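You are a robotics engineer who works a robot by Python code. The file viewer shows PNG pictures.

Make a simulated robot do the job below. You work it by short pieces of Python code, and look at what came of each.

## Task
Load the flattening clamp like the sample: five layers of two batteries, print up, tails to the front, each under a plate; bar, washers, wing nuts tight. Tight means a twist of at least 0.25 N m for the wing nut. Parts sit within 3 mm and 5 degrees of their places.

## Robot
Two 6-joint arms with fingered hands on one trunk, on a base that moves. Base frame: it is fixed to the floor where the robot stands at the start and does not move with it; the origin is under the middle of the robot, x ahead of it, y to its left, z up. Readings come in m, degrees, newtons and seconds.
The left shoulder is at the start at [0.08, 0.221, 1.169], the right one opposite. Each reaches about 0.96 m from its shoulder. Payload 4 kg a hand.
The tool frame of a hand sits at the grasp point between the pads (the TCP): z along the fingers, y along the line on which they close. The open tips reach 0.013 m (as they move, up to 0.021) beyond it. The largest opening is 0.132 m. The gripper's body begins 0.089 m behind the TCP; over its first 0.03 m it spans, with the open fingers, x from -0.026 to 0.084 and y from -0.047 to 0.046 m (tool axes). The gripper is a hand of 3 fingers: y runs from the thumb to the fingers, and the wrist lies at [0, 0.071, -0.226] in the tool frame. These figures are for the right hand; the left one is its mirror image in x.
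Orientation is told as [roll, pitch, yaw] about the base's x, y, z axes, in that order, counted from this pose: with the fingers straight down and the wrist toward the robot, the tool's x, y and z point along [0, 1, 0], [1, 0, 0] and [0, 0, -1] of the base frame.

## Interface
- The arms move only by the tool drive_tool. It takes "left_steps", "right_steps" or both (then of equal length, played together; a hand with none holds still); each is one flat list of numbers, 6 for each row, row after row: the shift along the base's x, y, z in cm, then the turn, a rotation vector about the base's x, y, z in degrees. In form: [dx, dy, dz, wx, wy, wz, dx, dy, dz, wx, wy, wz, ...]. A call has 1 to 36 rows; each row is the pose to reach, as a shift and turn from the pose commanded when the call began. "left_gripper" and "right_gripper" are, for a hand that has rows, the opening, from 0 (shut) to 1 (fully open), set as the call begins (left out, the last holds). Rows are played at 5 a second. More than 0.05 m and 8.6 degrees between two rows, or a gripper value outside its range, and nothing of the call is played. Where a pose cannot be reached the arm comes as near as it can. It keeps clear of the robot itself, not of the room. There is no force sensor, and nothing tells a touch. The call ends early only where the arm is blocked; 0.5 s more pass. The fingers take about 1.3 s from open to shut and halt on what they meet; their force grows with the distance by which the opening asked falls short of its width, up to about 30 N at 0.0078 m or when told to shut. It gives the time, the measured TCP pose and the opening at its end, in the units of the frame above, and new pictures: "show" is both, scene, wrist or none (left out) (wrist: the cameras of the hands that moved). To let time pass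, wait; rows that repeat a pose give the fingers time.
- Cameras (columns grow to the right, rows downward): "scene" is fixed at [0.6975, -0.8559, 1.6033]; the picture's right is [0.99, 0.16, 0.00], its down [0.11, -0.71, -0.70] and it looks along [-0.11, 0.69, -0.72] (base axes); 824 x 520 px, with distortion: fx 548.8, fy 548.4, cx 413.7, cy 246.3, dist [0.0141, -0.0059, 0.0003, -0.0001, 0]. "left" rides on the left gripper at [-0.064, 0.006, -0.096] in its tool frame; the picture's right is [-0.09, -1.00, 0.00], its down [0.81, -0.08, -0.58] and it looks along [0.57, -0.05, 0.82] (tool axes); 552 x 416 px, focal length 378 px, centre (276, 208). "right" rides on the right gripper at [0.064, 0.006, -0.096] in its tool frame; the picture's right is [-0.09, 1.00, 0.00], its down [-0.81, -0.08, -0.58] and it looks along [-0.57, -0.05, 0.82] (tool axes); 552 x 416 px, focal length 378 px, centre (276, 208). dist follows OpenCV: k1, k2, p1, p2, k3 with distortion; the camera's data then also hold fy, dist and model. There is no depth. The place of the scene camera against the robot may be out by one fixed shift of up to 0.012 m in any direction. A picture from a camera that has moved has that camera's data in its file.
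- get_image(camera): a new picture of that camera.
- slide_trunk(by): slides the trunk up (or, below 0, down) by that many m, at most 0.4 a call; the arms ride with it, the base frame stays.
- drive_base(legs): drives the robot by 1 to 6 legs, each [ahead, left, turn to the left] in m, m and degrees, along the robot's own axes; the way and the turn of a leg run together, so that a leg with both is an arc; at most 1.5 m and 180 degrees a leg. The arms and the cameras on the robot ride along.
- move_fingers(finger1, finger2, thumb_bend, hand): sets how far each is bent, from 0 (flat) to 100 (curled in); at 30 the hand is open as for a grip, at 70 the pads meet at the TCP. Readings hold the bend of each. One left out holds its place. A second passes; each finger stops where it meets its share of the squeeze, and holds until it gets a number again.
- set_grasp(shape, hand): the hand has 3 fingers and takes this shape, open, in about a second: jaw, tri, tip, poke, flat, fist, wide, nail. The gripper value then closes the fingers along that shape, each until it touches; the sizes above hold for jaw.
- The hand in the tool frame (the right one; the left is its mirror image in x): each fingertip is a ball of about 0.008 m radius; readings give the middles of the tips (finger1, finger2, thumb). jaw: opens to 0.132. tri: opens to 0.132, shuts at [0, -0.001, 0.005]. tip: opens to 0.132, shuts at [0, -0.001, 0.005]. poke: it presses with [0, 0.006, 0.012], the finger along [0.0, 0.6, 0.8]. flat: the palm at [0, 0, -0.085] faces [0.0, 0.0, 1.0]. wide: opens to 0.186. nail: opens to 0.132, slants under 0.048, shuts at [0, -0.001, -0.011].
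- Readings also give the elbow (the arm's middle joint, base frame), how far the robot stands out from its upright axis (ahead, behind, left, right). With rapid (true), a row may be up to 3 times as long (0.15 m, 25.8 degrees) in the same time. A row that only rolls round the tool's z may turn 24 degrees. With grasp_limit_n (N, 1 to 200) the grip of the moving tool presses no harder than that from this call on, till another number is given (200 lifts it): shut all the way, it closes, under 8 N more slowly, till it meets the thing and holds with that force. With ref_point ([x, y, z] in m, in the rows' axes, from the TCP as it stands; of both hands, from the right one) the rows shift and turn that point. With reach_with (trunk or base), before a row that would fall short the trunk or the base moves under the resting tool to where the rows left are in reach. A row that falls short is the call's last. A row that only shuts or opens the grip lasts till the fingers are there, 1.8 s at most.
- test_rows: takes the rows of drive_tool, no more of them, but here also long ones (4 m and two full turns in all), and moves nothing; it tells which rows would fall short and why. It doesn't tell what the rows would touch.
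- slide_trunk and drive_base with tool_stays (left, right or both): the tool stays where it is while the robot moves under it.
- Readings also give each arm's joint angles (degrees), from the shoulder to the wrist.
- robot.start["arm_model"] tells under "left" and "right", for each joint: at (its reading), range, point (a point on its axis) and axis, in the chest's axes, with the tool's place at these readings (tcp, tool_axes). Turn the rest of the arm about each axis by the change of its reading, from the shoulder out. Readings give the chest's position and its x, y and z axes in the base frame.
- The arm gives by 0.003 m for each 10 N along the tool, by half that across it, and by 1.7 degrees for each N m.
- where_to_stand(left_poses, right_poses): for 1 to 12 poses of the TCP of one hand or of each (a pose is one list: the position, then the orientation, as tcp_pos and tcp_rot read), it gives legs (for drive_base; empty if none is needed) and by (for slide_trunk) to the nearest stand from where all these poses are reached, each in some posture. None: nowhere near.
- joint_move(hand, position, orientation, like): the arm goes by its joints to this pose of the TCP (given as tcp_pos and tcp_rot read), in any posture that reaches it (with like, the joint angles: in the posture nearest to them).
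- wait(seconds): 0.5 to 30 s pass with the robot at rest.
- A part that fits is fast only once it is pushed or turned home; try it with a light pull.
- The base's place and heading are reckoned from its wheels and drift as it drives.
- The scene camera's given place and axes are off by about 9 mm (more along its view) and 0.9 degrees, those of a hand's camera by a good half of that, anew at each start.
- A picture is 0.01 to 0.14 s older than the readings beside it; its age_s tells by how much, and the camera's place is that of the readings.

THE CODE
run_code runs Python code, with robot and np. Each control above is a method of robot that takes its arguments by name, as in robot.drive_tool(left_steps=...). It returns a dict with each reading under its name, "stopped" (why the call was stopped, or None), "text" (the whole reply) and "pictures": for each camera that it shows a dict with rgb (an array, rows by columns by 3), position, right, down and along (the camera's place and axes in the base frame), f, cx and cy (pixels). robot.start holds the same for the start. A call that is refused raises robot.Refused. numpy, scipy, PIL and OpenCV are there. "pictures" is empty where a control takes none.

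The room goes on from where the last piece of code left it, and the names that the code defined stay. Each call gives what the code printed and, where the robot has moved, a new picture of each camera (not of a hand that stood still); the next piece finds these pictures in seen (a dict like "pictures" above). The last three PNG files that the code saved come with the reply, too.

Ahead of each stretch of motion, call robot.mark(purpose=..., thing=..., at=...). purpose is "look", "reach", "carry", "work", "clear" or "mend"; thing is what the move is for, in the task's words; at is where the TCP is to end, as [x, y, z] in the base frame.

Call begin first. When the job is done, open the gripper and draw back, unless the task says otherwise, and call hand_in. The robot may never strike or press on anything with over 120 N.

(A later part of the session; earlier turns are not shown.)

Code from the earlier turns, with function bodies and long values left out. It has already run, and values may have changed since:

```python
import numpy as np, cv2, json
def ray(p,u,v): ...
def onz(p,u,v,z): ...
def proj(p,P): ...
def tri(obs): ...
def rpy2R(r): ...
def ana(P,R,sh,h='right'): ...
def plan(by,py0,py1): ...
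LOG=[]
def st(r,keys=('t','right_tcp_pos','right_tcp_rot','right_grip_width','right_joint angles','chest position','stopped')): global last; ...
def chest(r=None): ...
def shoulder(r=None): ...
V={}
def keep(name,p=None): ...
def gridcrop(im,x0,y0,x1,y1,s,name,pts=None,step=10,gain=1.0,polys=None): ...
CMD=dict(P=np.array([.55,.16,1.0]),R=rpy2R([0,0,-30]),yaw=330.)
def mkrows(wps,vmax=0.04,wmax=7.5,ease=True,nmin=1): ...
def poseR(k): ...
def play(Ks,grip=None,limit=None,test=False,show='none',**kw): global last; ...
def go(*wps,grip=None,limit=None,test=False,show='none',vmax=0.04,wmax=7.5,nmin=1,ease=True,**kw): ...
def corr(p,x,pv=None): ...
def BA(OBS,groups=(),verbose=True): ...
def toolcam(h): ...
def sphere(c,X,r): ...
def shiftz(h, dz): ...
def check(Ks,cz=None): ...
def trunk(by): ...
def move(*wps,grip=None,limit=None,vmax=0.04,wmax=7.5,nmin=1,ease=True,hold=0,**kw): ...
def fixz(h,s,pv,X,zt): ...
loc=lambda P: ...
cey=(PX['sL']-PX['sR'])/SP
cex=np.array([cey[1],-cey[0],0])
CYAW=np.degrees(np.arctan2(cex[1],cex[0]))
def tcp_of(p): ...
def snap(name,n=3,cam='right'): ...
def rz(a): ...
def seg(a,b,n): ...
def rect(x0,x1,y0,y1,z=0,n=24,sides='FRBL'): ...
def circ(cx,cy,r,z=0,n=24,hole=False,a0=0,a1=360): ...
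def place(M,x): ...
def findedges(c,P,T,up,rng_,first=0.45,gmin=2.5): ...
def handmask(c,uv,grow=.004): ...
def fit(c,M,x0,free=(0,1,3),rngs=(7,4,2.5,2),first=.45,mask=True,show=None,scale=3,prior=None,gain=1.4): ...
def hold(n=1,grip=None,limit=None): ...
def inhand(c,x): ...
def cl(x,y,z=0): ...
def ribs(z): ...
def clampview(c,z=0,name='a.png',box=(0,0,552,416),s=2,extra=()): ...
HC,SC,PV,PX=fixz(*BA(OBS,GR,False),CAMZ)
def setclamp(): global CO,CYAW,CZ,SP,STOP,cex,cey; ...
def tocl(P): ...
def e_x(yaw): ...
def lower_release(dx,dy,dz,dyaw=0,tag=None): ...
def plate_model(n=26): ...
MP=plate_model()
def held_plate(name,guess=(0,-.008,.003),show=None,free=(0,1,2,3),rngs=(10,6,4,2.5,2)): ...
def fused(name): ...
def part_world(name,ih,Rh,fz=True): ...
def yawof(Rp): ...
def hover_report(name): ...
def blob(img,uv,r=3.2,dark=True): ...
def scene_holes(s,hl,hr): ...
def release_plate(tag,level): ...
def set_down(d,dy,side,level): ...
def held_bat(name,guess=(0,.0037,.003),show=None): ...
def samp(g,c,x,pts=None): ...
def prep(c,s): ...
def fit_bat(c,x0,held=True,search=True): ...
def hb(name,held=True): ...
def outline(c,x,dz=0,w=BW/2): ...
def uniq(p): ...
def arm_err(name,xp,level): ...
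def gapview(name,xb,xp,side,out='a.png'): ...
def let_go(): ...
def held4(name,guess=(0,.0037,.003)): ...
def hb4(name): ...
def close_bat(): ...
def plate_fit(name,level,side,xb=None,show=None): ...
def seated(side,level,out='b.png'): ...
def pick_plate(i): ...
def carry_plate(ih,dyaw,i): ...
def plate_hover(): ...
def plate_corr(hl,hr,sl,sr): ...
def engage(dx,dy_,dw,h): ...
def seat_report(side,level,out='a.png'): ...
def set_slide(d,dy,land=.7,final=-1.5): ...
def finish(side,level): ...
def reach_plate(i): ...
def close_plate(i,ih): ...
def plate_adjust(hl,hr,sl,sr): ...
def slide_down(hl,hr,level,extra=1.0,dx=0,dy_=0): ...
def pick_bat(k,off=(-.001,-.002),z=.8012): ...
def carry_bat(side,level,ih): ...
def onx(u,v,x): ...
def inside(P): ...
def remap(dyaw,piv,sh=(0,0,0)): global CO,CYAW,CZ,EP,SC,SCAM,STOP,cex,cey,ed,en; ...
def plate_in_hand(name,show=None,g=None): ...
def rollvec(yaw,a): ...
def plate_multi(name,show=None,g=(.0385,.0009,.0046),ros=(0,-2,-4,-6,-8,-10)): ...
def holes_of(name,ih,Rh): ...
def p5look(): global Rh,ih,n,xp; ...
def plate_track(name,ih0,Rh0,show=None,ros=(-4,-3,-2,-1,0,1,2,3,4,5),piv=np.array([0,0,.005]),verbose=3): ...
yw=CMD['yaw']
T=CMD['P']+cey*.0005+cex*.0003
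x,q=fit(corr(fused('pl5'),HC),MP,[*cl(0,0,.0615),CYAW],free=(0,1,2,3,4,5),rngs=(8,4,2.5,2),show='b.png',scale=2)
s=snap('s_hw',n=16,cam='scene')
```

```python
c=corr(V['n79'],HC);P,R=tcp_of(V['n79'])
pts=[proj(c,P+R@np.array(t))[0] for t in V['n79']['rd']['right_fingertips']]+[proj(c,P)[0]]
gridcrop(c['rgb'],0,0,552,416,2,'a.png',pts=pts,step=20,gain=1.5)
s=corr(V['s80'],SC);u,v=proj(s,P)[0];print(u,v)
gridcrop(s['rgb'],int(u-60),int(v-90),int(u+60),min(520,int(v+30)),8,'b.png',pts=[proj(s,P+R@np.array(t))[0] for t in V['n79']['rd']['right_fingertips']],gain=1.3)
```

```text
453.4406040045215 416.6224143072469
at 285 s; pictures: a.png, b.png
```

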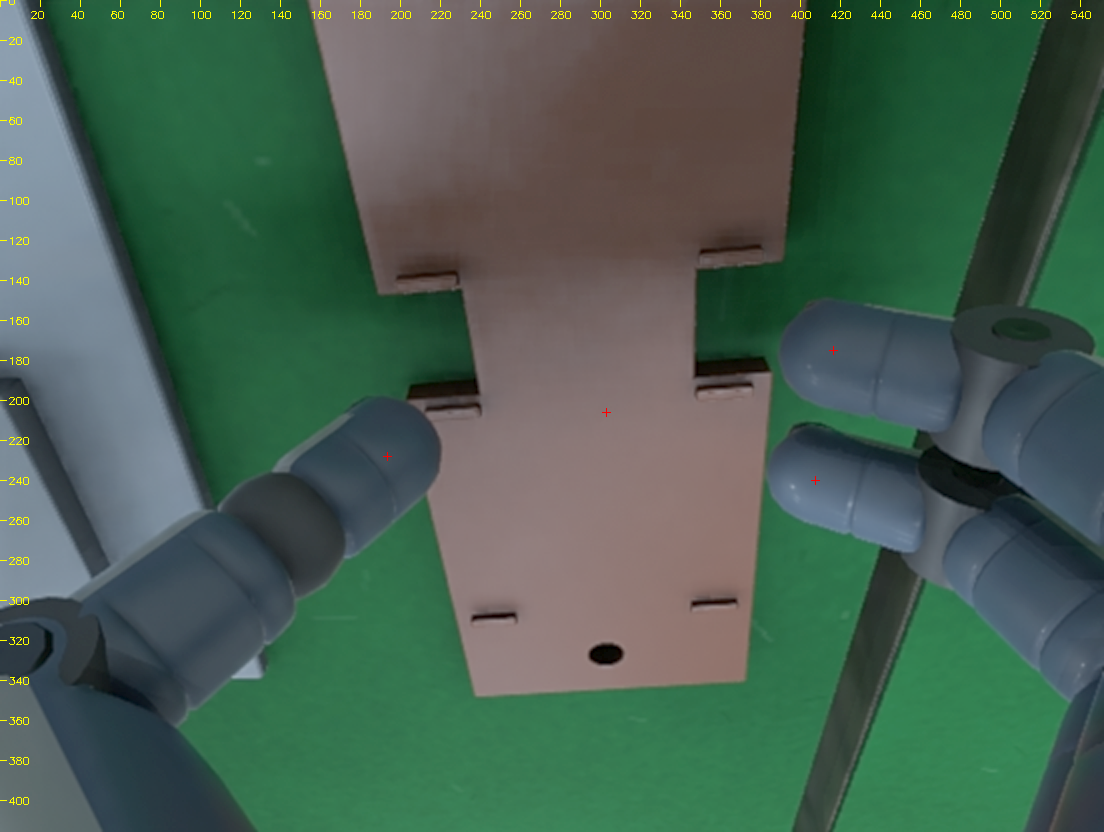

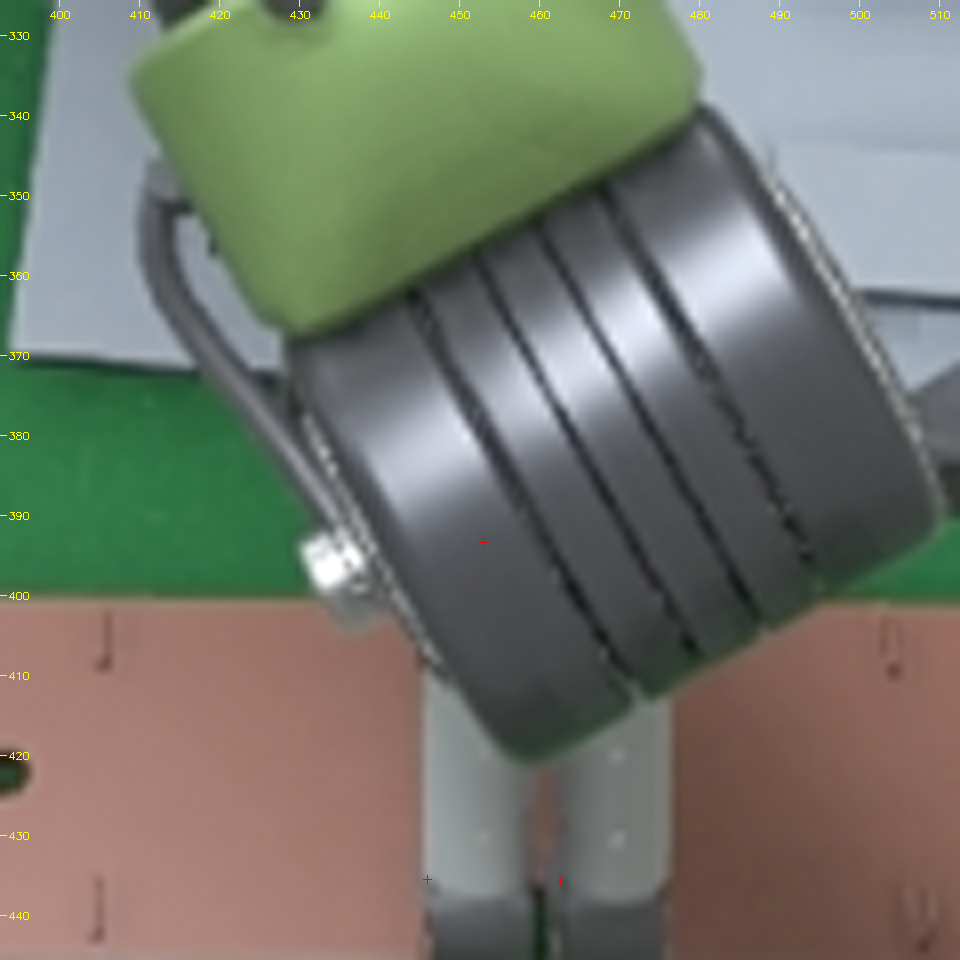

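```python
tc=toolcam(HC)
def onx(u,v,x):
    d=ray(tc,u,v);d=np.array(d).reshape(-1)[-3:];C=np.array(tc['position']);return C+d*(x-C[0])/d[0]
for nm,uv,x in [('DIP nail',(511,164),.0215),('DIP nail',(511,164),.023),('thumb IP ball',(141,267),0),('thumb MP',(10,323),.012),('DIP jaw',(507,155),.0215)]:
    print(nm,(onx(*uv,x)*1e3).round(1))
s=corr(V['s_hw'],SC)
for nm,px,zs in [('n1 hole',(592,384),(.793,.797)),('n1 wing far',(587.3,373.5),(.802,.808)),('n1 wing near',(598.5,390.3),(.802,.808)),('n2 hole',(627.8,333.7),(.793,.797)),('n2 far',(628.8,323.8),(.802,.808)),('n2 near',(629.3,338.3),(.802,.808))]:
    print(nm,[onz(s,*px,z).round(4) for z in zs])
sh=shoulder();print(sh)
for cz in (1.25,1.3,1.35,1.39,1.43,1.46):
    o=[]
    for yw in (187.6,367.6):
        a=ana([.9238,-.3287,.783],rpy2R([0,0,yw]),np.r_[sh[:2],cz]);o.append(None if a is None else a.round(0))
    print(cz,o)
```

```text
DIP nail [ 21.5  51.3 -20.1]
DIP nail [ 23.   49.6 -22.6]
thumb IP ball [  0.  -47.3 -24.5]
thumb MP [ 12.  -63.1 -52.1]
DIP jaw [ 21.5  52.6 -15.4]
n1 hole [array([ 0.8855, -0.3569,  0.793 ]), array([ 0.8845, -0.3595,  0.797 ])]
n1 wing far [array([ 0.8766, -0.344 ,  0.802 ]), array([ 0.8752, -0.348 ,  0.808 ])]
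n1 wing near [array([ 0.8931, -0.3725,  0.802 ]), array([ 0.8916, -0.3762,  0.808 ])]
n2 hole [array([ 0.952 , -0.2436,  0.793 ]), array([ 0.9507, -0.2467,  0.797 ])]
n2 far [array([ 0.9528, -0.2283,  0.802 ]), array([ 0.9508, -0.2331,  0.808 ])]
n2 near [array([ 0.9508, -0.2601,  0.802 ]), array([ 0.9489, -0.2646,  0.808 ])]
[ 0.3196 -0.2971  1.5833]
1.25 [array([ -4.,  83.,   8.,  70., 168.]), array([ -2.,  25.,  -7., 122., -11.])]
1.3 [array([ -4.,  77.,   9.,  63., 167.]), None]
1.35 [array([ -4.,  69.,   9.,  55., 165.]), None]
1.39 [array([ -4.,  61.,  10.,  47., 164.]), None]
1.43 [array([ -4.,  51.,  12.,  39., 161.]), None]
1.46 [array([ -4.,  40.,  15.,  32., 158.]), None]
at 285 s; pictures: none, as the robot has not moved
```

```python
BC=np.array([.9238,-.3287,.788]);BY=7.6
bl=np.array([-np.sin(np.radians(BY)),np.cos(np.radians(BY)),0]);ba=np.array([-bl[1],bl[0],0])
G=BC+bl*.008;dz=.18
T=np.r_[G[:2]+[0,.0024],.783+.055+dz]
Ks=mkrows([([.60,-.10,.96],310),(T,BY+180)],vmax=.045,wmax=8)
print(len(Ks),check(Ks));print(np.array([ana(k[:3],poseR(k),shoulder()) for k in Ks]).round(0).T)
assert check(Ks)
robot.mark(purpose='reach',thing='bar',at=[float(G[0]),float(G[1]),.783])
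st(robot.set_grasp(shape='nail',hand='right'))
play(Ks,grip=.225)
trunk(-dz)
c=snap('b1');print(last['right_fingertips'],last['left_tcp_pos'])
gridcrop(c['rgb'],0,0,552,416,2,'a.png',step=20,gain=1.3,pts=[proj(c,p)[0] for p in (BC,BC+bl*.098,[.8845,-.3595,.797],[.9507,-.2467,.797])])
```

```text
24 True
[[ 57.  51.  46.  40.  35.  30.  26.  22.  18.  15.  12.   9.   7.   5.   3.   2.   1.  -0.  -1.  -2.  -2.  -3.  -3.  -3.]
 [ 88.  91.  93.  95.  96.  97.  97.  97.  97.  96.  96.  95.  94.  93.  91.  90.  88.  86.  84.  81.  78.  74.  71.  70.]
 [ 33.  34.  35.  36.  37.  38.  39.  40.  40.  40.  40.  40.  39.  38.  37.  35.  33.  30.  27.  23.  19.  14.  10.   9.]
 [106. 106. 106. 106. 106. 105. 104. 102. 100.  97.  95.  92.  89.  85.  82.  78.  75.  71.  68.  64.  61.  58.  56.  55.]
 [ 58.  61.  64.  67.  70.  74.  77.  81.  85.  89.  93.  98. 102. 107. 112. 118. 124. 130. 136. 143. 150. 158. 164. 167.]]
286.1 | [0.422, -0.0067, 0.8975] | [0.0, 0.0, 5.5] | 0.1319 | [-46.7, -4.7, 0.0, 87.2, 32.9, -105.7, 56.9] | [0.1939, -0.0987, 1.5831] | None
t 291.6 P [0.9228, -0.3206, 1.0174] err mm [ 0.1 -2.2 -0.6] deg [-0.03  0.2  -0.  ] w 0.03 J [17, 24, 0, 71, 9, -56, 166] cz 1.5827 
294.5 | [0.9236, -0.3187, 0.8379] | [0.0, -0.1, -172.4] | 0.03 | [16.9, 24.0, 0.0, 70.5, 8.7, -55.3, 166.5] | [0.1948, -0.0994, 1.4027] | None
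[[0.0125, 0.0234, -0.0104], [-0.0118, 0.0235, -0.0111], [-0.0002, -0.0247, -0.0122]] [0.5541, 0.6922, 1.1294]
at 294 s; pictures: scene, right, left, a.png
```

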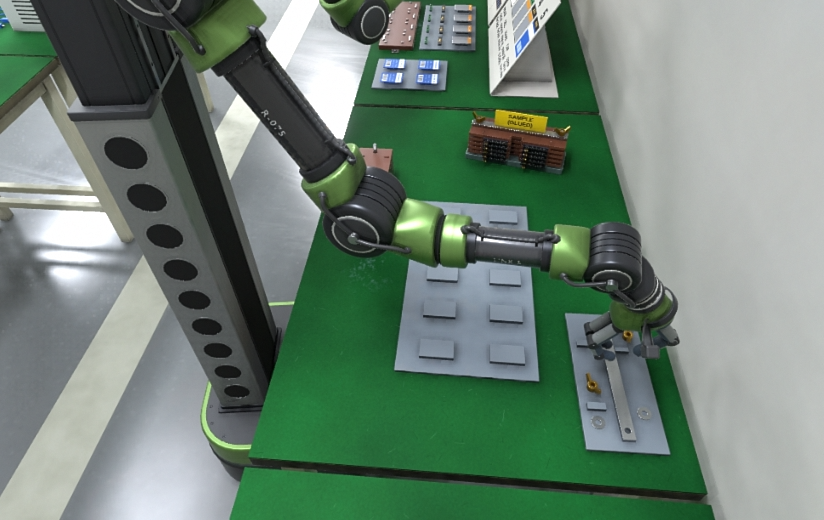

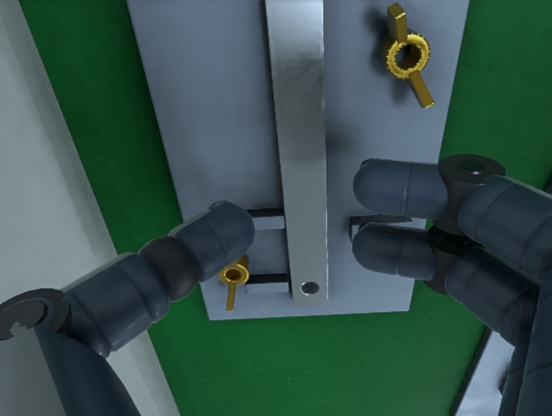

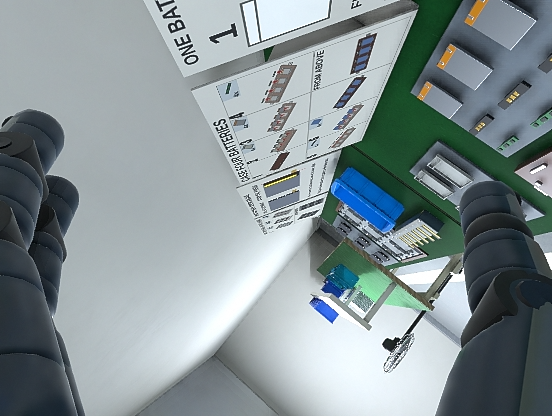

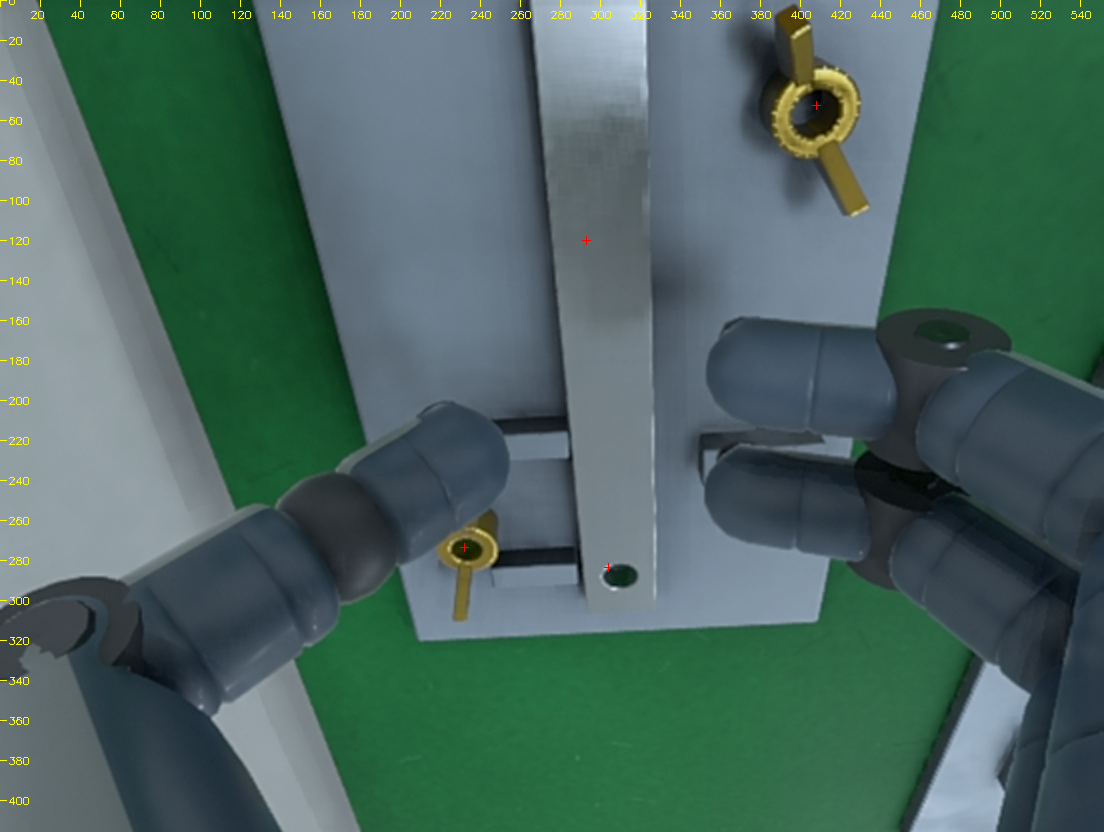

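```python
c=snap('b1',n=8);s=corr(V['s_hw'],SC)
gridcrop(c['rgb'],200,190,430,330,5,'a.png',gain=1.4)
gridcrop(c['rgb'],350,0,470,120,8,'b.png',gain=1.4)
```

```text
at 294 s; pictures: a.png, b.png
```

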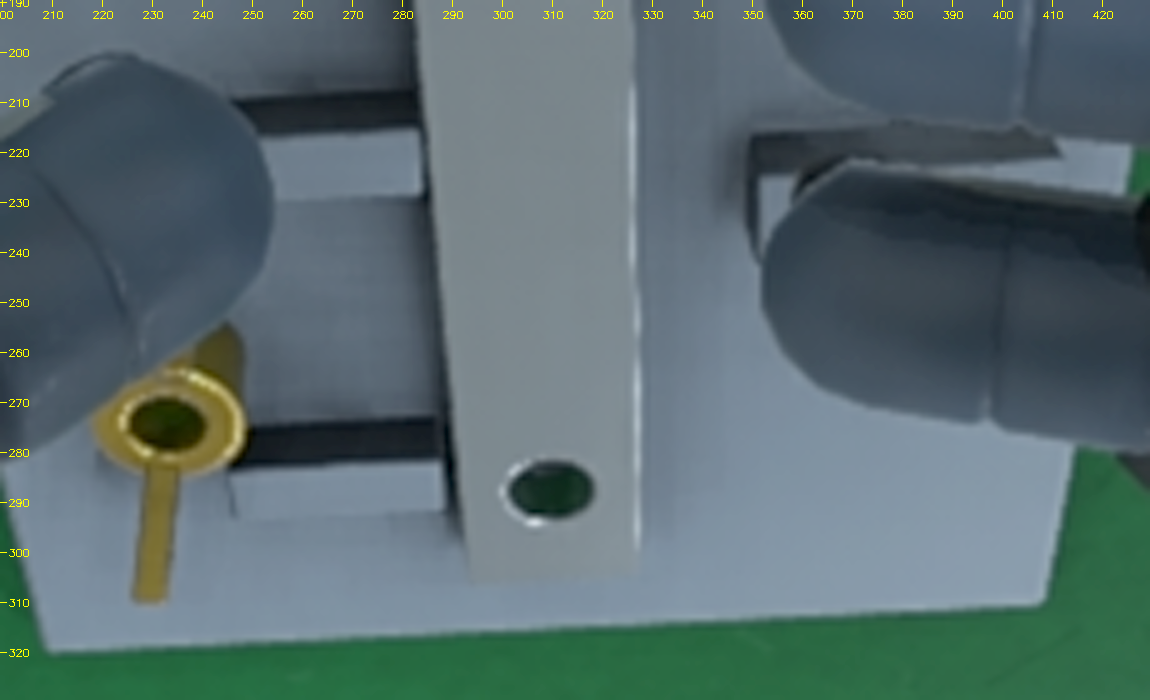

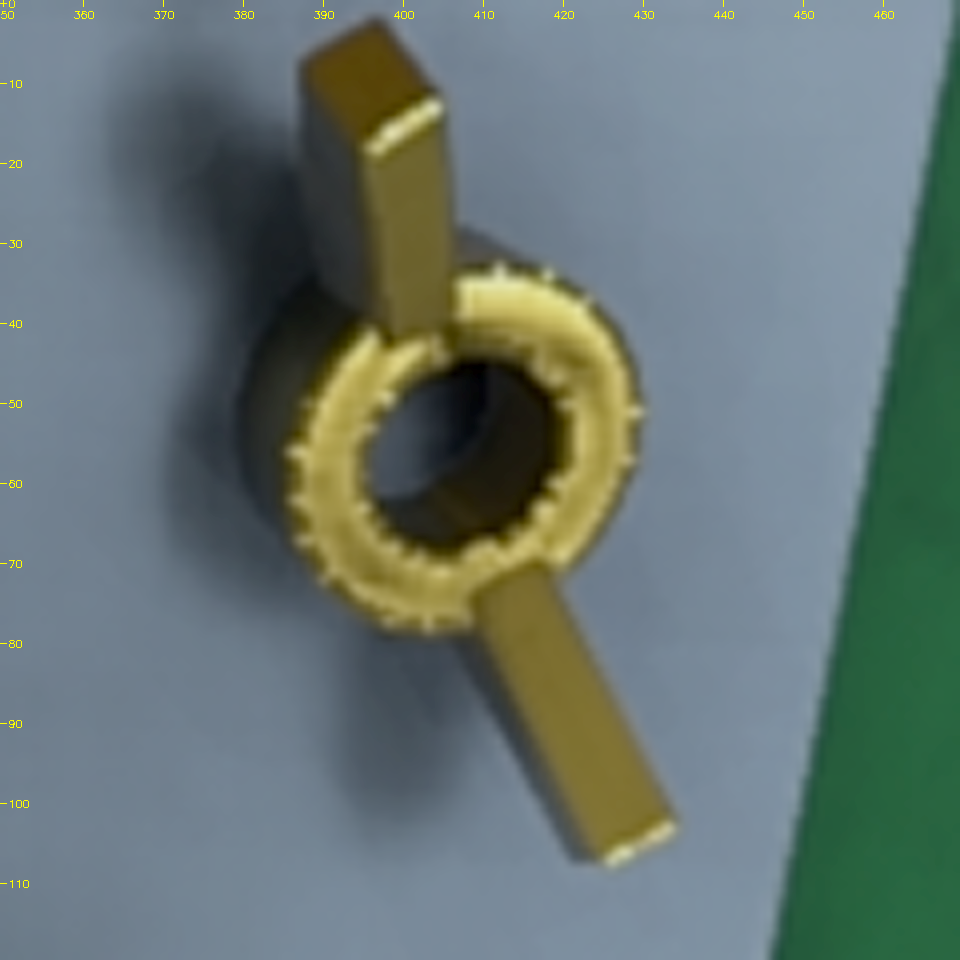

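```python
cf=corr(fused('b1'),HC)
for nm,a,b in [('bar hole',(309.3,287.8),(602.5,326.0)),('tray far L',(408.6,310.3),(564.8,312.6)),('tray far R',(209.2,320.1),(633.4,315.9)),('n1 hole',(407.5,56.2),(592,384)),('n2 hole',(233,274.3),(627.8,333.7)),('n1 wing far tip',(429.8,105),(587.2,372.6)),('n1 wing near tip',(400,15.5),(598.5,389.5)),('n2 far tip',(229.4,309.8),(629,323)),('bar corner L',(327,304.5),(595.5,320)),('bar corner R',(293.5,306),(606.8,320))]:
    X,e=tri([(cf,*a),(s,*b)]);print(nm,X.round(4),e)
for z in (.788,.791,.794):
    print(z,'hole sp',np.linalg.norm(onz(s,602.5,326,z)-onz(s,627.6,430.3,z)).round(4),'hand hole',onz(cf,309.3,287.8,z).round(4),'w',np.linalg.norm(onz(cf,327,304.5,z)-onz(cf,293.5,306,z)).round(4))
```

```text
bar hole [ 0.9092 -0.2341  0.794 ] [array([ 0.5, -1.1]), array([ 0.2, -0.3])]
tray far L [ 0.8448 -0.2081  0.7855] [array([ 0.4, -1.2]), array([ 0.2, -0.4])]
tray far R [ 0.9672 -0.198   0.7892] [array([ 0.6, -0.3]), array([ 0.2, -0.1])]
n1 hole [ 0.8848 -0.3574  0.7947] [array([-0.7, -1.4]), array([-0.2, -0.3])]
n2 hole [ 0.9506 -0.2476  0.7989] [array([ 0.7, -0.9]), array([ 0.2, -0.2])]
n1 wing far tip [ 0.8757 -0.3429  0.8042] [array([-0.7, -2. ]), array([-0.2, -0.5])]
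n1 wing near tip [ 0.8929 -0.3714  0.8028] [array([-0.3, -0.4]), array([-0.1, -0.1])]
n2 far tip [ 0.9518 -0.2308  0.8082] [array([ 1. , -0.8]), array([ 0.3, -0.2])]
bar corner L [ 0.8978 -0.2225  0.7947] [array([ 1., -2.]), array([ 0.4, -0.6])]
bar corner R [ 0.9171 -0.2207  0.7957] [array([ 0.5, -0.8]), array([ 0.2, -0.2])]
0.788 hole sp 0.1983 hand hole [ 0.9084 -0.227   0.788 ] w 0.0201
0.791 hole sp 0.1976 hand hole [ 0.9089 -0.2301  0.791 ] w 0.0197
0.794 hole sp 0.1969 hand hole [ 0.9094 -0.2333  0.794 ] w 0.0193
at 294 s; pictures: none, as the robot has not moved
```

```python
def barM(w=.020,L=.226,r=.0047,sp=.1962):
    return np.vstack([rect(-w/2,w/2,-L/2,L/2,0,40,'FB'),rect(-w/2,w/2,-L/2,L/2,0,8,'RL'),circ(0,sp/2,r,0,20,hole=True),circ(0,-sp/2,r,0,20,hole=True)])
h=onz(cf,309.3,287.8,.789);e=onz(cf,310.2,305.3,.789);print('hole to end',np.linalg.norm(h-e),'hole dia',np.linalg.norm(onz(cf,300.6,288,.789)-onz(cf,318.4,287.6,.789)))
MB=barM()
xb,q=fit(cf,MB,[*(h-bl*.0981),BY],free=(0,1,3),rngs=(6,3,2),show='a.png',scale=2);print(xb.round(4),q)
xb2,q=fit(cf,MB,xb,free=(0,1,2,3),rngs=(3,2));print(xb2.round(4),q)
print(onx(471,167,.0215)*1e3)
```

```text
hole to end 0.014908687637982818 hole dia 0.010210905851662361
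[ 0.9214 -0.3251  0.789   7.4956  0.      0.    ] (66, 136, 0.28)
[ 0.922  -0.3301  0.7934  7.5675  0.      0.    ] (75, 136, 0.17)
[ 21.5     41.629  -20.0227]
at 294 s; pictures: a.png
```

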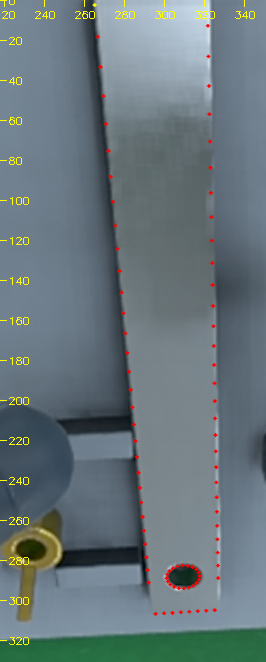

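```python
BY=7.55;bl=np.array([-np.sin(np.radians(BY)),np.cos(np.radians(BY)),0]);ba=np.array([-bl[1],bl[0],0])
G=np.array([.9217,-.3275,0])+bl*.012-ba*.001
e=np.array(last['right_tcp_pos'])-CMD['P'];print(e)
move((np.r_[G[:2]-[.0005,-.0012],.803],BY+180),vmax=.02)
c2=snap('b2',n=6);cf2=corr(fused('b2'),HC)
x,q=fit(cf2,MB,xb2,free=(0,1,2,3),rngs=(8,4,2),show='b.png',scale=2);print(x.round(4),q,inhand('b2',x).round(4))
gridcrop(c2['rgb'],0,0,552,416,2,'a.png',step=20,gain=1.3)
```

```text
[ 0.0009 -0.0003 -0.0001]
t 295.7 P [0.9199, -0.316, 0.8034] err mm [-0.7 -1.7  0.4] deg [-0.03  0.2   0.05] w 0.03 J [16, 24, 0, 64, 9, -50, 166] cz 1.4027 
[ 0.9213 -0.3314  0.7938  7.6288  0.      0.    ] (77, 136, 0.2) [0.0164 0.0008 0.0095]
at 296 s; pictures: scene, right, b.png, a.png
```

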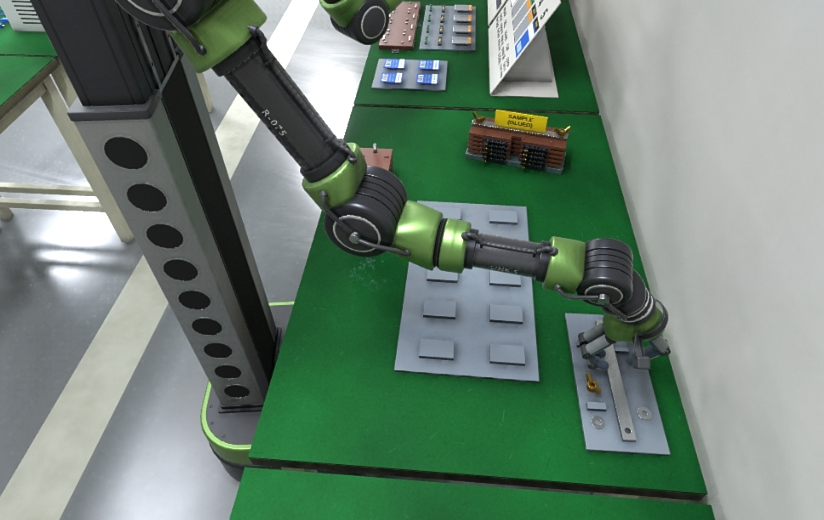

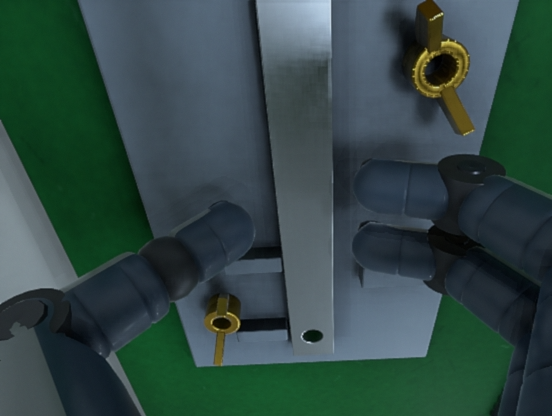

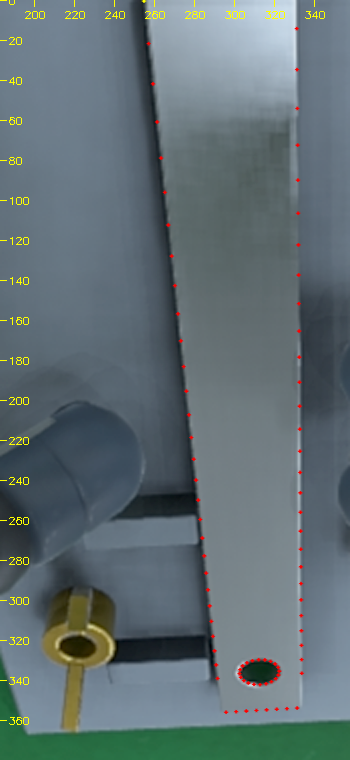

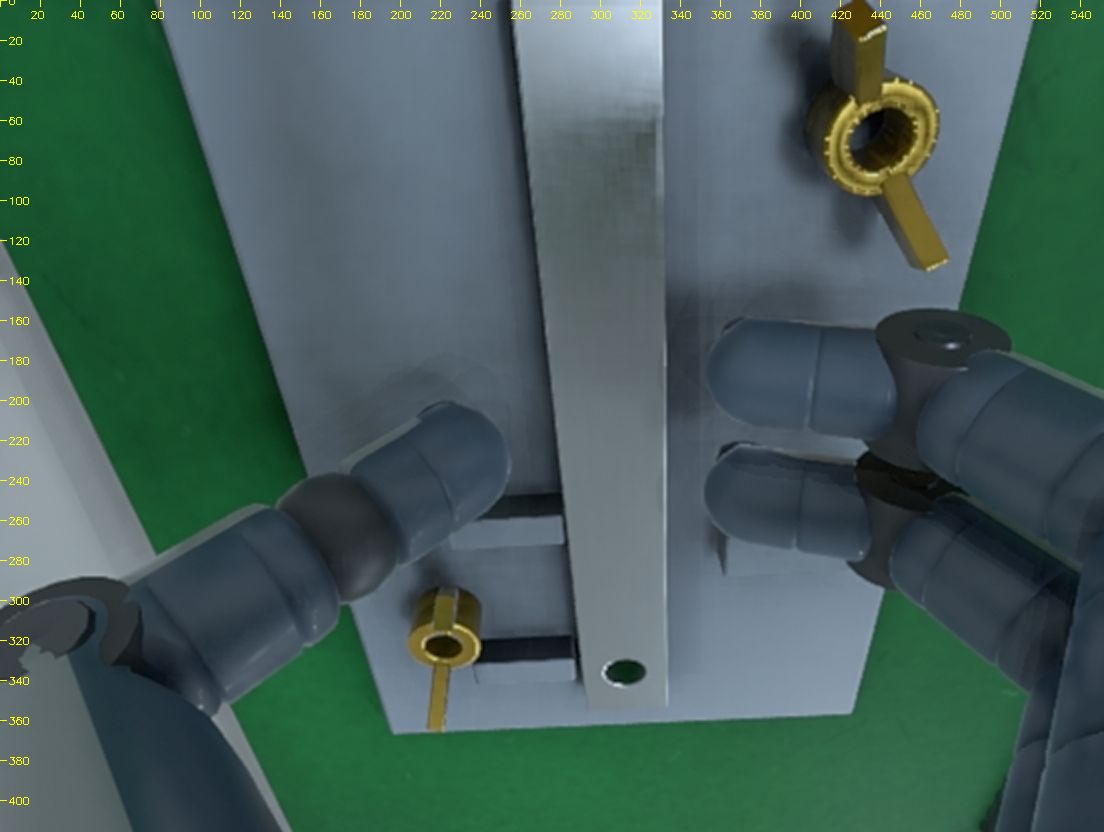

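```python
gridcrop(c2['rgb'],180,230,440,380,4,'a.png',gain=1.5)
for nm,a,b,d in [('bar hole',(309.3,287.8),(312.3,335.6),(602.5,326.0)),('tray far L',(408.6,310.3),(426.3,356.5),(564.8,312.6)),('tray far R',(209.2,320.1),(196.3,366.7),(633.4,315.9)),('n1 hole',(407.5,56.2),(440.3,68.8),(592,384)),('n2 hole',(233,274.3),(222,322.3),(627.8,333.7)),('n1 wing far tip',(429.8,105),(468,132.5),(587.2,372.6)),('n2 far tip',(229.4,309.8),(217.7,365.7),(629,323))]:
    X,e=tri([(cf,*a),(cf2,*b)]);X3,e3=tri([(cf,*a),(cf2,*b),(s,*d)]);print(nm,X.round(4),e,X3.round(4),'inhand',(inhand('b2',X)*1e3).round(1))
p=onz(s,629,438.8,.793);print('px per mm height',proj(s,p)[0]-proj(s,p-[0,0,.001])[0])
g=s['rgb'].astype(float).mean(2)
print(g[435:446,629].round(0),g[446:457,620].round(0))
```

```text
bar hole [ 0.9081 -0.2293  0.7902] [array([ 1.1, -0.1]), array([-1.3,  0.1])] [ 0.9089 -0.2347  0.7945] inhand [-86.6   0.3  13. ]
tray far L [ 0.844  -0.207   0.7852] [array([ 1.1, -0.3]), array([-1.2,  0.3])] [ 0.8447 -0.2087  0.7862] inhand [-117.2   60.8   18.1]
tray far R [ 0.9688 -0.1882  0.7817] [array([0.5, 0.1]), array([-0.6, -0.1])] [ 0.9673 -0.1967  0.7876] inhand [-119.2  -65.3   21.2]
n1 hole [ 0.8872 -0.3593  0.8031] [array([ 0.8, -1.8]), array([-1.2,  2.3])] [ 0.8845 -0.358   0.7958] inhand [39.5 38.4  0.3]
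n2 hole [ 0.9514 -0.239   0.791 ] [array([0.8, 0.2]), array([-0.9, -0.2])] [ 0.9505 -0.2468  0.7978] inhand [-71.2 -41.3  12.1]
n1 wing far tip [ 0.8768 -0.344   0.8082] [array([ 1. , -1.2]), array([-1.3,  1.5])] [ 0.8755 -0.3434  0.8052] inhand [22.9 46.7 -4.7]
n2 far tip [ 0.9522 -0.2272  0.8058] [array([0.9, 0.2]), array([-1.1, -0.2])] [ 0.9516 -0.2311  0.8084] inhand [-82.7 -43.6  -2.8]
px per mm height [ 0.1745 -0.2925]
[161. 159. 159. 162. 144.  88.  71. 112. 128. 133. 140.] [159. 160. 161. 162. 161. 106.  43.  43.  48.  49.  48.]
at 296 s; pictures: a.png
```

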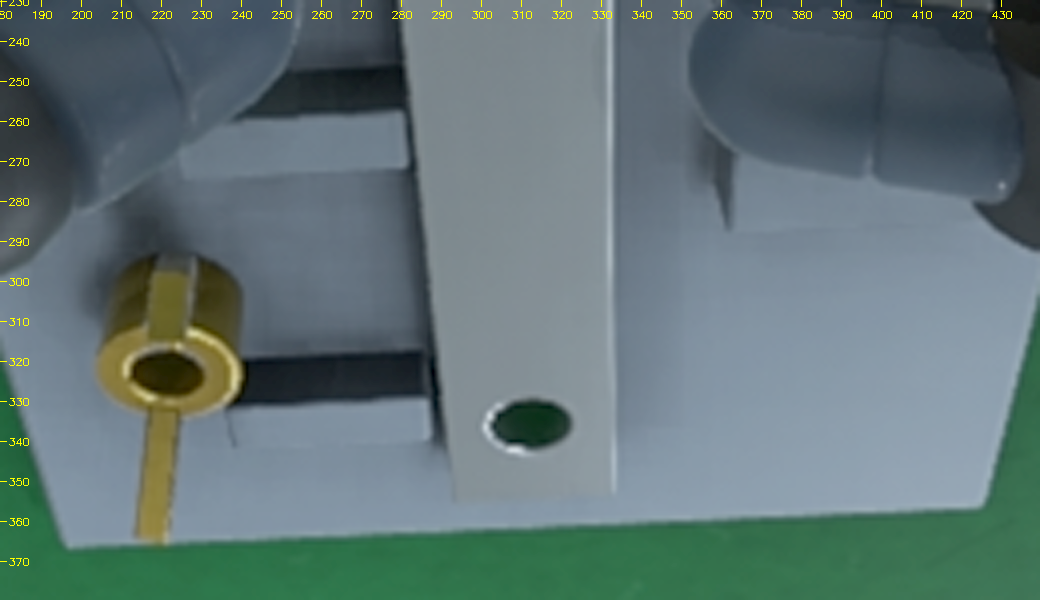

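```python
T=CMD['P']-bl*.002-ba*.0008
play(np.array([np.r_[T[:2],z,CMD['yaw'],0,0] for z in (.797,.790,.785,.782)]),grip=.2)
print(last['right_fingertips'])
c3=snap('b3',n=4);cf3=corr(fused('b3'),HC)
x3,q=fit(cf3,MB,x,free=(0,1,2,3),rngs=(8,4,2));print(x3.round(4),q,inhand('b3',x3).round(4))
gridcrop(c3['rgb'],0,0,552,416,2,'a.png',step=20,gain=1.4)
```

```text
t 297.2 P [0.9227, -0.3159, 0.7836] err mm [1.  0.3 1.6] deg [-0.01  0.1   0.05] w 0.0259 J [16, 25, 0, 60, 10, -46, 165] cz 1.4027 
[[0.0122, 0.0212, -0.011], [-0.0109, 0.0215, -0.01], [0.0, -0.0209, -0.0131]]
[ 0.9214 -0.3312  0.7933  7.6046  0.      0.    ] (71, 136, 0.17) [ 0.0143  0.0019 -0.0089]
at 297 s; pictures: scene, right, a.png
```

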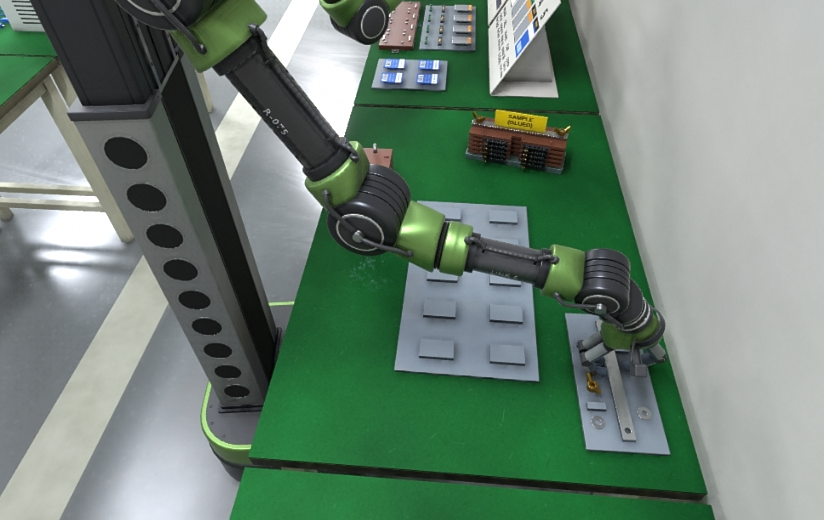

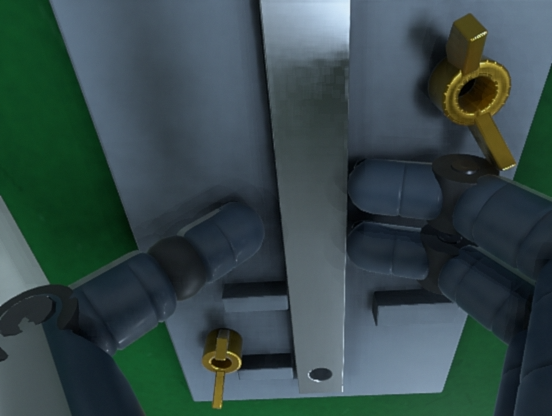

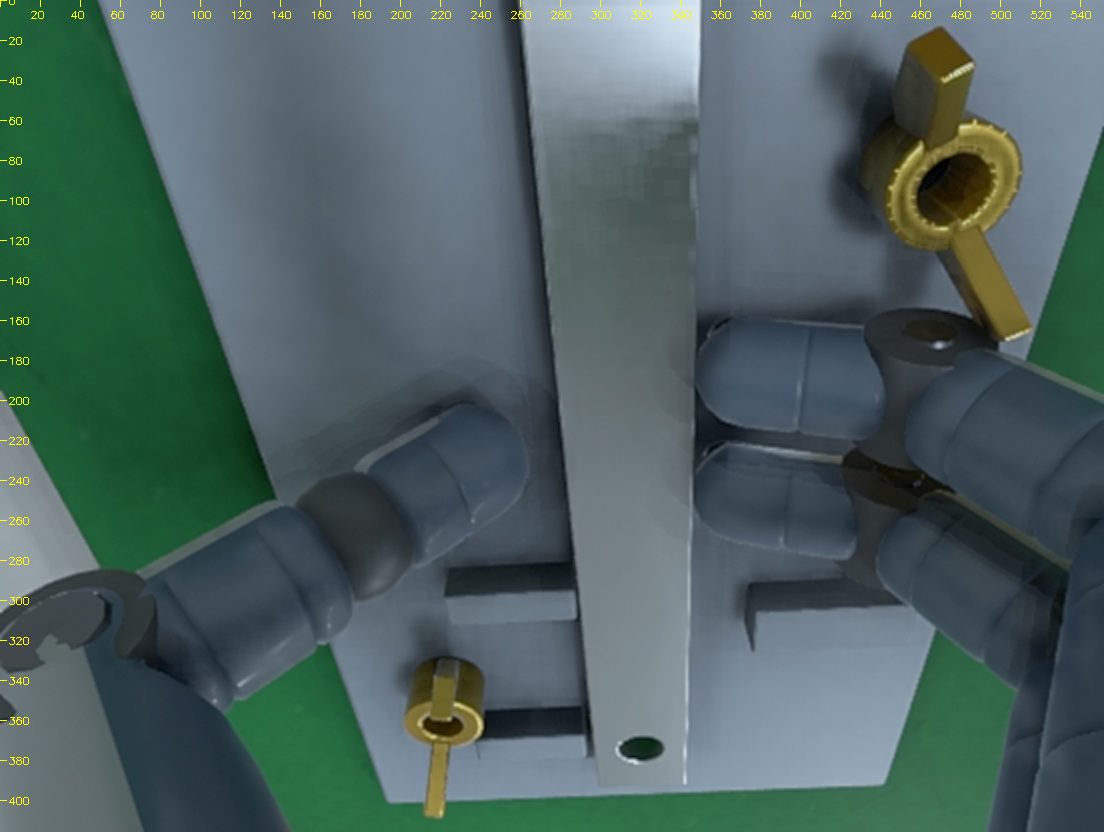

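```python
play(np.array([np.r_[CMD['P']-[0,0,.001],CMD['yaw'],0,0]]*1),grip=0,limit=10)
print(last['right_fingertips'],last['right_bend'])
def barlook(name,x0,show='a.png',free=(0,1,2,3,4,5),rngs=(8,4,2)):
    c=snap(name,n=4);x,q=fit(c,MB,x0,free=(0,1,2,3),rngs=rngs);x,q=fit(c,MB,x,free=free,rngs=(3,2,2),prior=[50,50,50,50,10,3][:len(free)],show=show,scale=2)
    print('bar',x.round(4),q,'inhand',(inhand(name,x)*1e3).round(1));return x
x4=barlook('b4',x3)
```

```text
t 298.1 P [0.9245, -0.3165, 0.7843] err mm [ 2.8 -0.3  3.3] deg [ 0.03 -0.2  -0.05] w 0.0181 J [16, 25, 0, 60, 10, -45, 165] cz 1.4027 
[[0.0117, 0.0214, -0.0104], [-0.0109, 0.0215, -0.01], [-0.0004, -0.0138, -0.0126]] [67.0, 67.0, 53.0]
bar [ 0.9226 -0.3318  0.7928  7.6663  0.0028  0.3345] (61, 136, 0.21) inhand [14.9  3.5 -8.3]
at 298 s; pictures: scene, right, a.png
```

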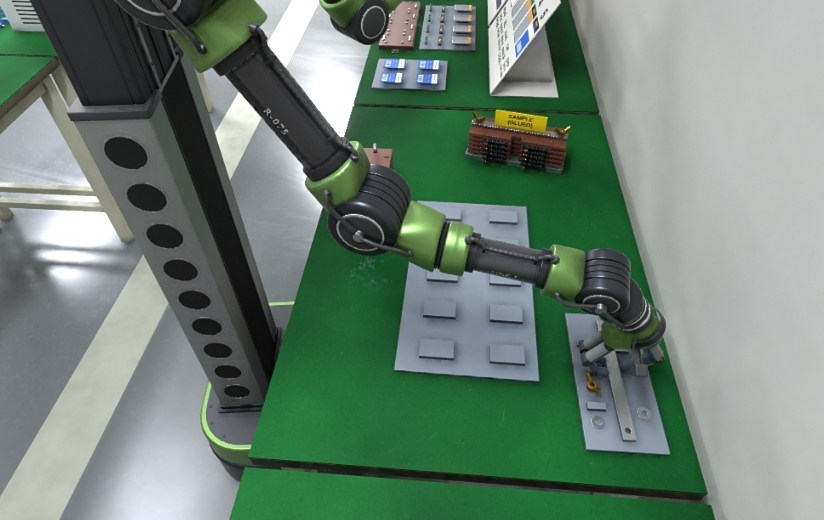

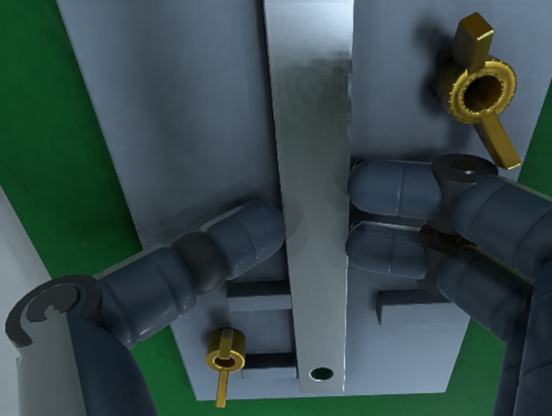

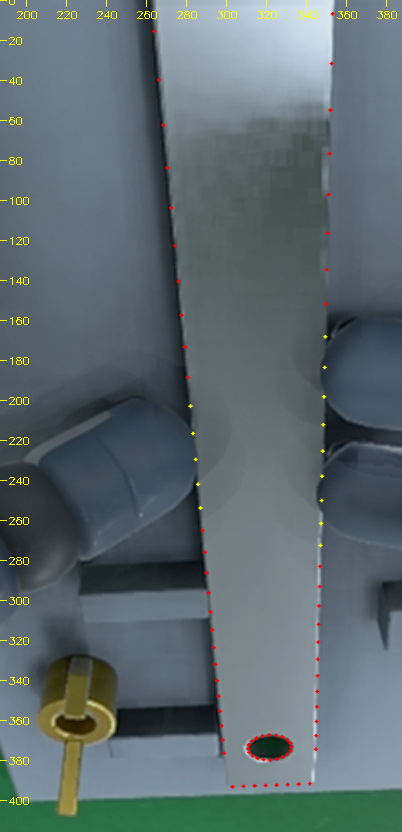

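```python
robot.mark(purpose='carry',thing='bar',at=[float(v) for v in cl(0,-.014,.061)])
P0=CMD['P'].copy()
play(np.array([np.r_[P0+[0,0,z],CMD['yaw'],0,0] for z in (.0015,.003,.005,.010,.016)]),grip=0,limit=18)
print(last['right_fingertips'],last['right_bend'])
best=None
c=snap('b5',n=4)
for dz in (0,.004,.008,.012):
    for ro in (0,2,4):
        xx=x4.copy();xx[2]+=dz;xx[4]+=ro
        xx,q=fit(c,MB,xx,free=(0,1,2,3),rngs=(10,5,2));xx,q=fit(c,MB,xx,free=(0,1,2,3,4,5),rngs=(3,2,2),prior=[50,50,50,50,10,3])
        if best is None or q[0]-30*q[2]>best[1][0]-30*best[1][2]: best=(xx,q)
x5,q=fit(c,MB,best[0],free=(0,1,2,3,4,5),rngs=(2,),prior=[50,50,50,50,10,3],show='a.png',scale=2);print(x5.round(4),q,(inhand('b5',x5)*1e3).round(1))
```

```text
t 300.3 P [0.9223, -0.3163, 0.795] err mm [ 0.6 -0.1 -2. ] deg [0.1  0.01 0.05] w 0.0122 J [16, 25, 0, 63, 9, -48, 165] cz 1.4031 
[[0.0108, 0.0173, -0.0121], [-0.0121, 0.017, -0.0108], [0.0, -0.0112, -0.013]] [71.0, 70.0, 56.0]
[ 0.923  -0.3307  0.8017  7.6217  1.5294 14.521 ] (70, 136, 0.15) [14.5  0.1 -3.8]
at 300 s; pictures: scene, right, a.png
```

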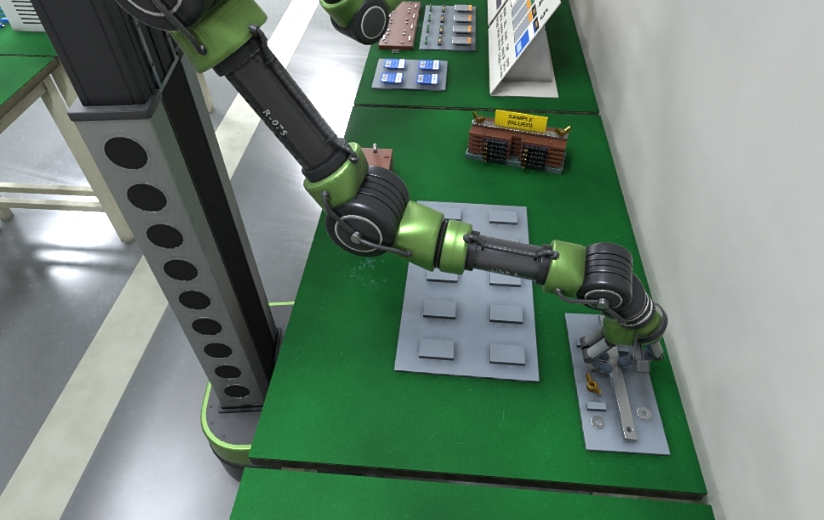

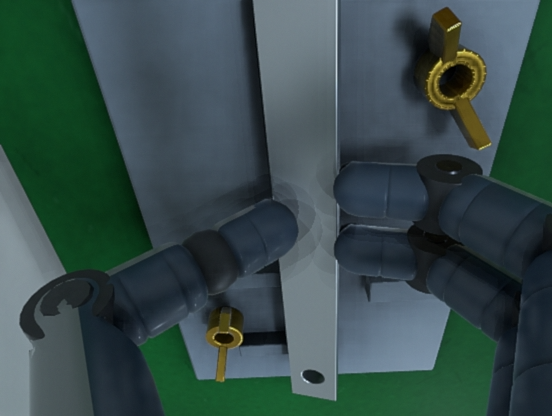

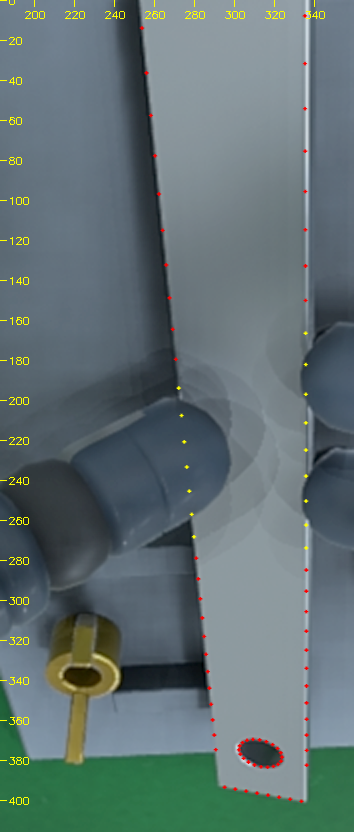

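```python
for nm,b,d in [('A top near wall',(225.5,260),(222.3,295.5)),('A top near bar',(281,257.3),(287,294)),('A top far bar',(281.7,271),(287.7,308.3)),('A top far wall',(226,274),(224.5,311)),('B top near bar',(286,329),(292,367)),('A bottom near bar',(280,245.5),(286,281))]:
    X,e=tri([(cf2,*b),(cf3,*d)]);print(nm,X.round(4),e,[ (inhand('b5',onz(cf3,*d,z))*1e3).round(1) for z in (.791,)])
gridcrop(c3['rgb'],190,260,470,410,4,'a.png',gain=1.6)
gridcrop(c['rgb'],170,130,470,416,3,'b.png',gain=1.8)
for nm,px,z in [('w2',(644,413),.786),('w1',(597.6,422),.786),('n2',(627.8,333.7),.797),('n1',(592,384),.797)]:
    print(nm,(inhand('b5',onz(s,*px,z))*1e3).round(1))
```

```text
A top near wall [ 0.9492 -0.2746  0.787 ] [array([-1.5, -0.1]), array([1.7, 0.1])] [array([-33.2, -32.8,   6.7])]
A top near bar [ 0.9253 -0.2792  0.7895] [array([-0.1,  0. ]), array([ 0.1, -0. ])] [array([-34.6,  -8.9,   6.9])]
A top far bar [ 0.9247 -0.2723  0.7904] [array([-0.1,  0. ]), array([ 0.1, -0. ])] [array([-42.4,  -9.3,   6.9])]
A top far wall [ 0.9486 -0.2691  0.7898] [array([-0.8, -0. ]), array([0.9, 0. ])] [array([-41.7, -33.4,   6.8])]
B top near bar [ 0.9207 -0.2354  0.7913] [array([ 0.1, -0. ]), array([-0.1,  0. ])] [array([-80.6, -10.2,   6.9])]
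A bottom near bar [ 0.9259 -0.2835  0.7871] [array([-0.1,  0. ]), array([ 0.1, -0. ])] [array([-27.9,  -8.8,   6.9])]
w2 [ 80.2 -34.5  11.6]
w1 [98.8 41.8 11.9]
n2 [-65.1 -38.5   0.8]
n1 [37.9 42.1  1. ]
at 300 s; pictures: a.png, b.png
```

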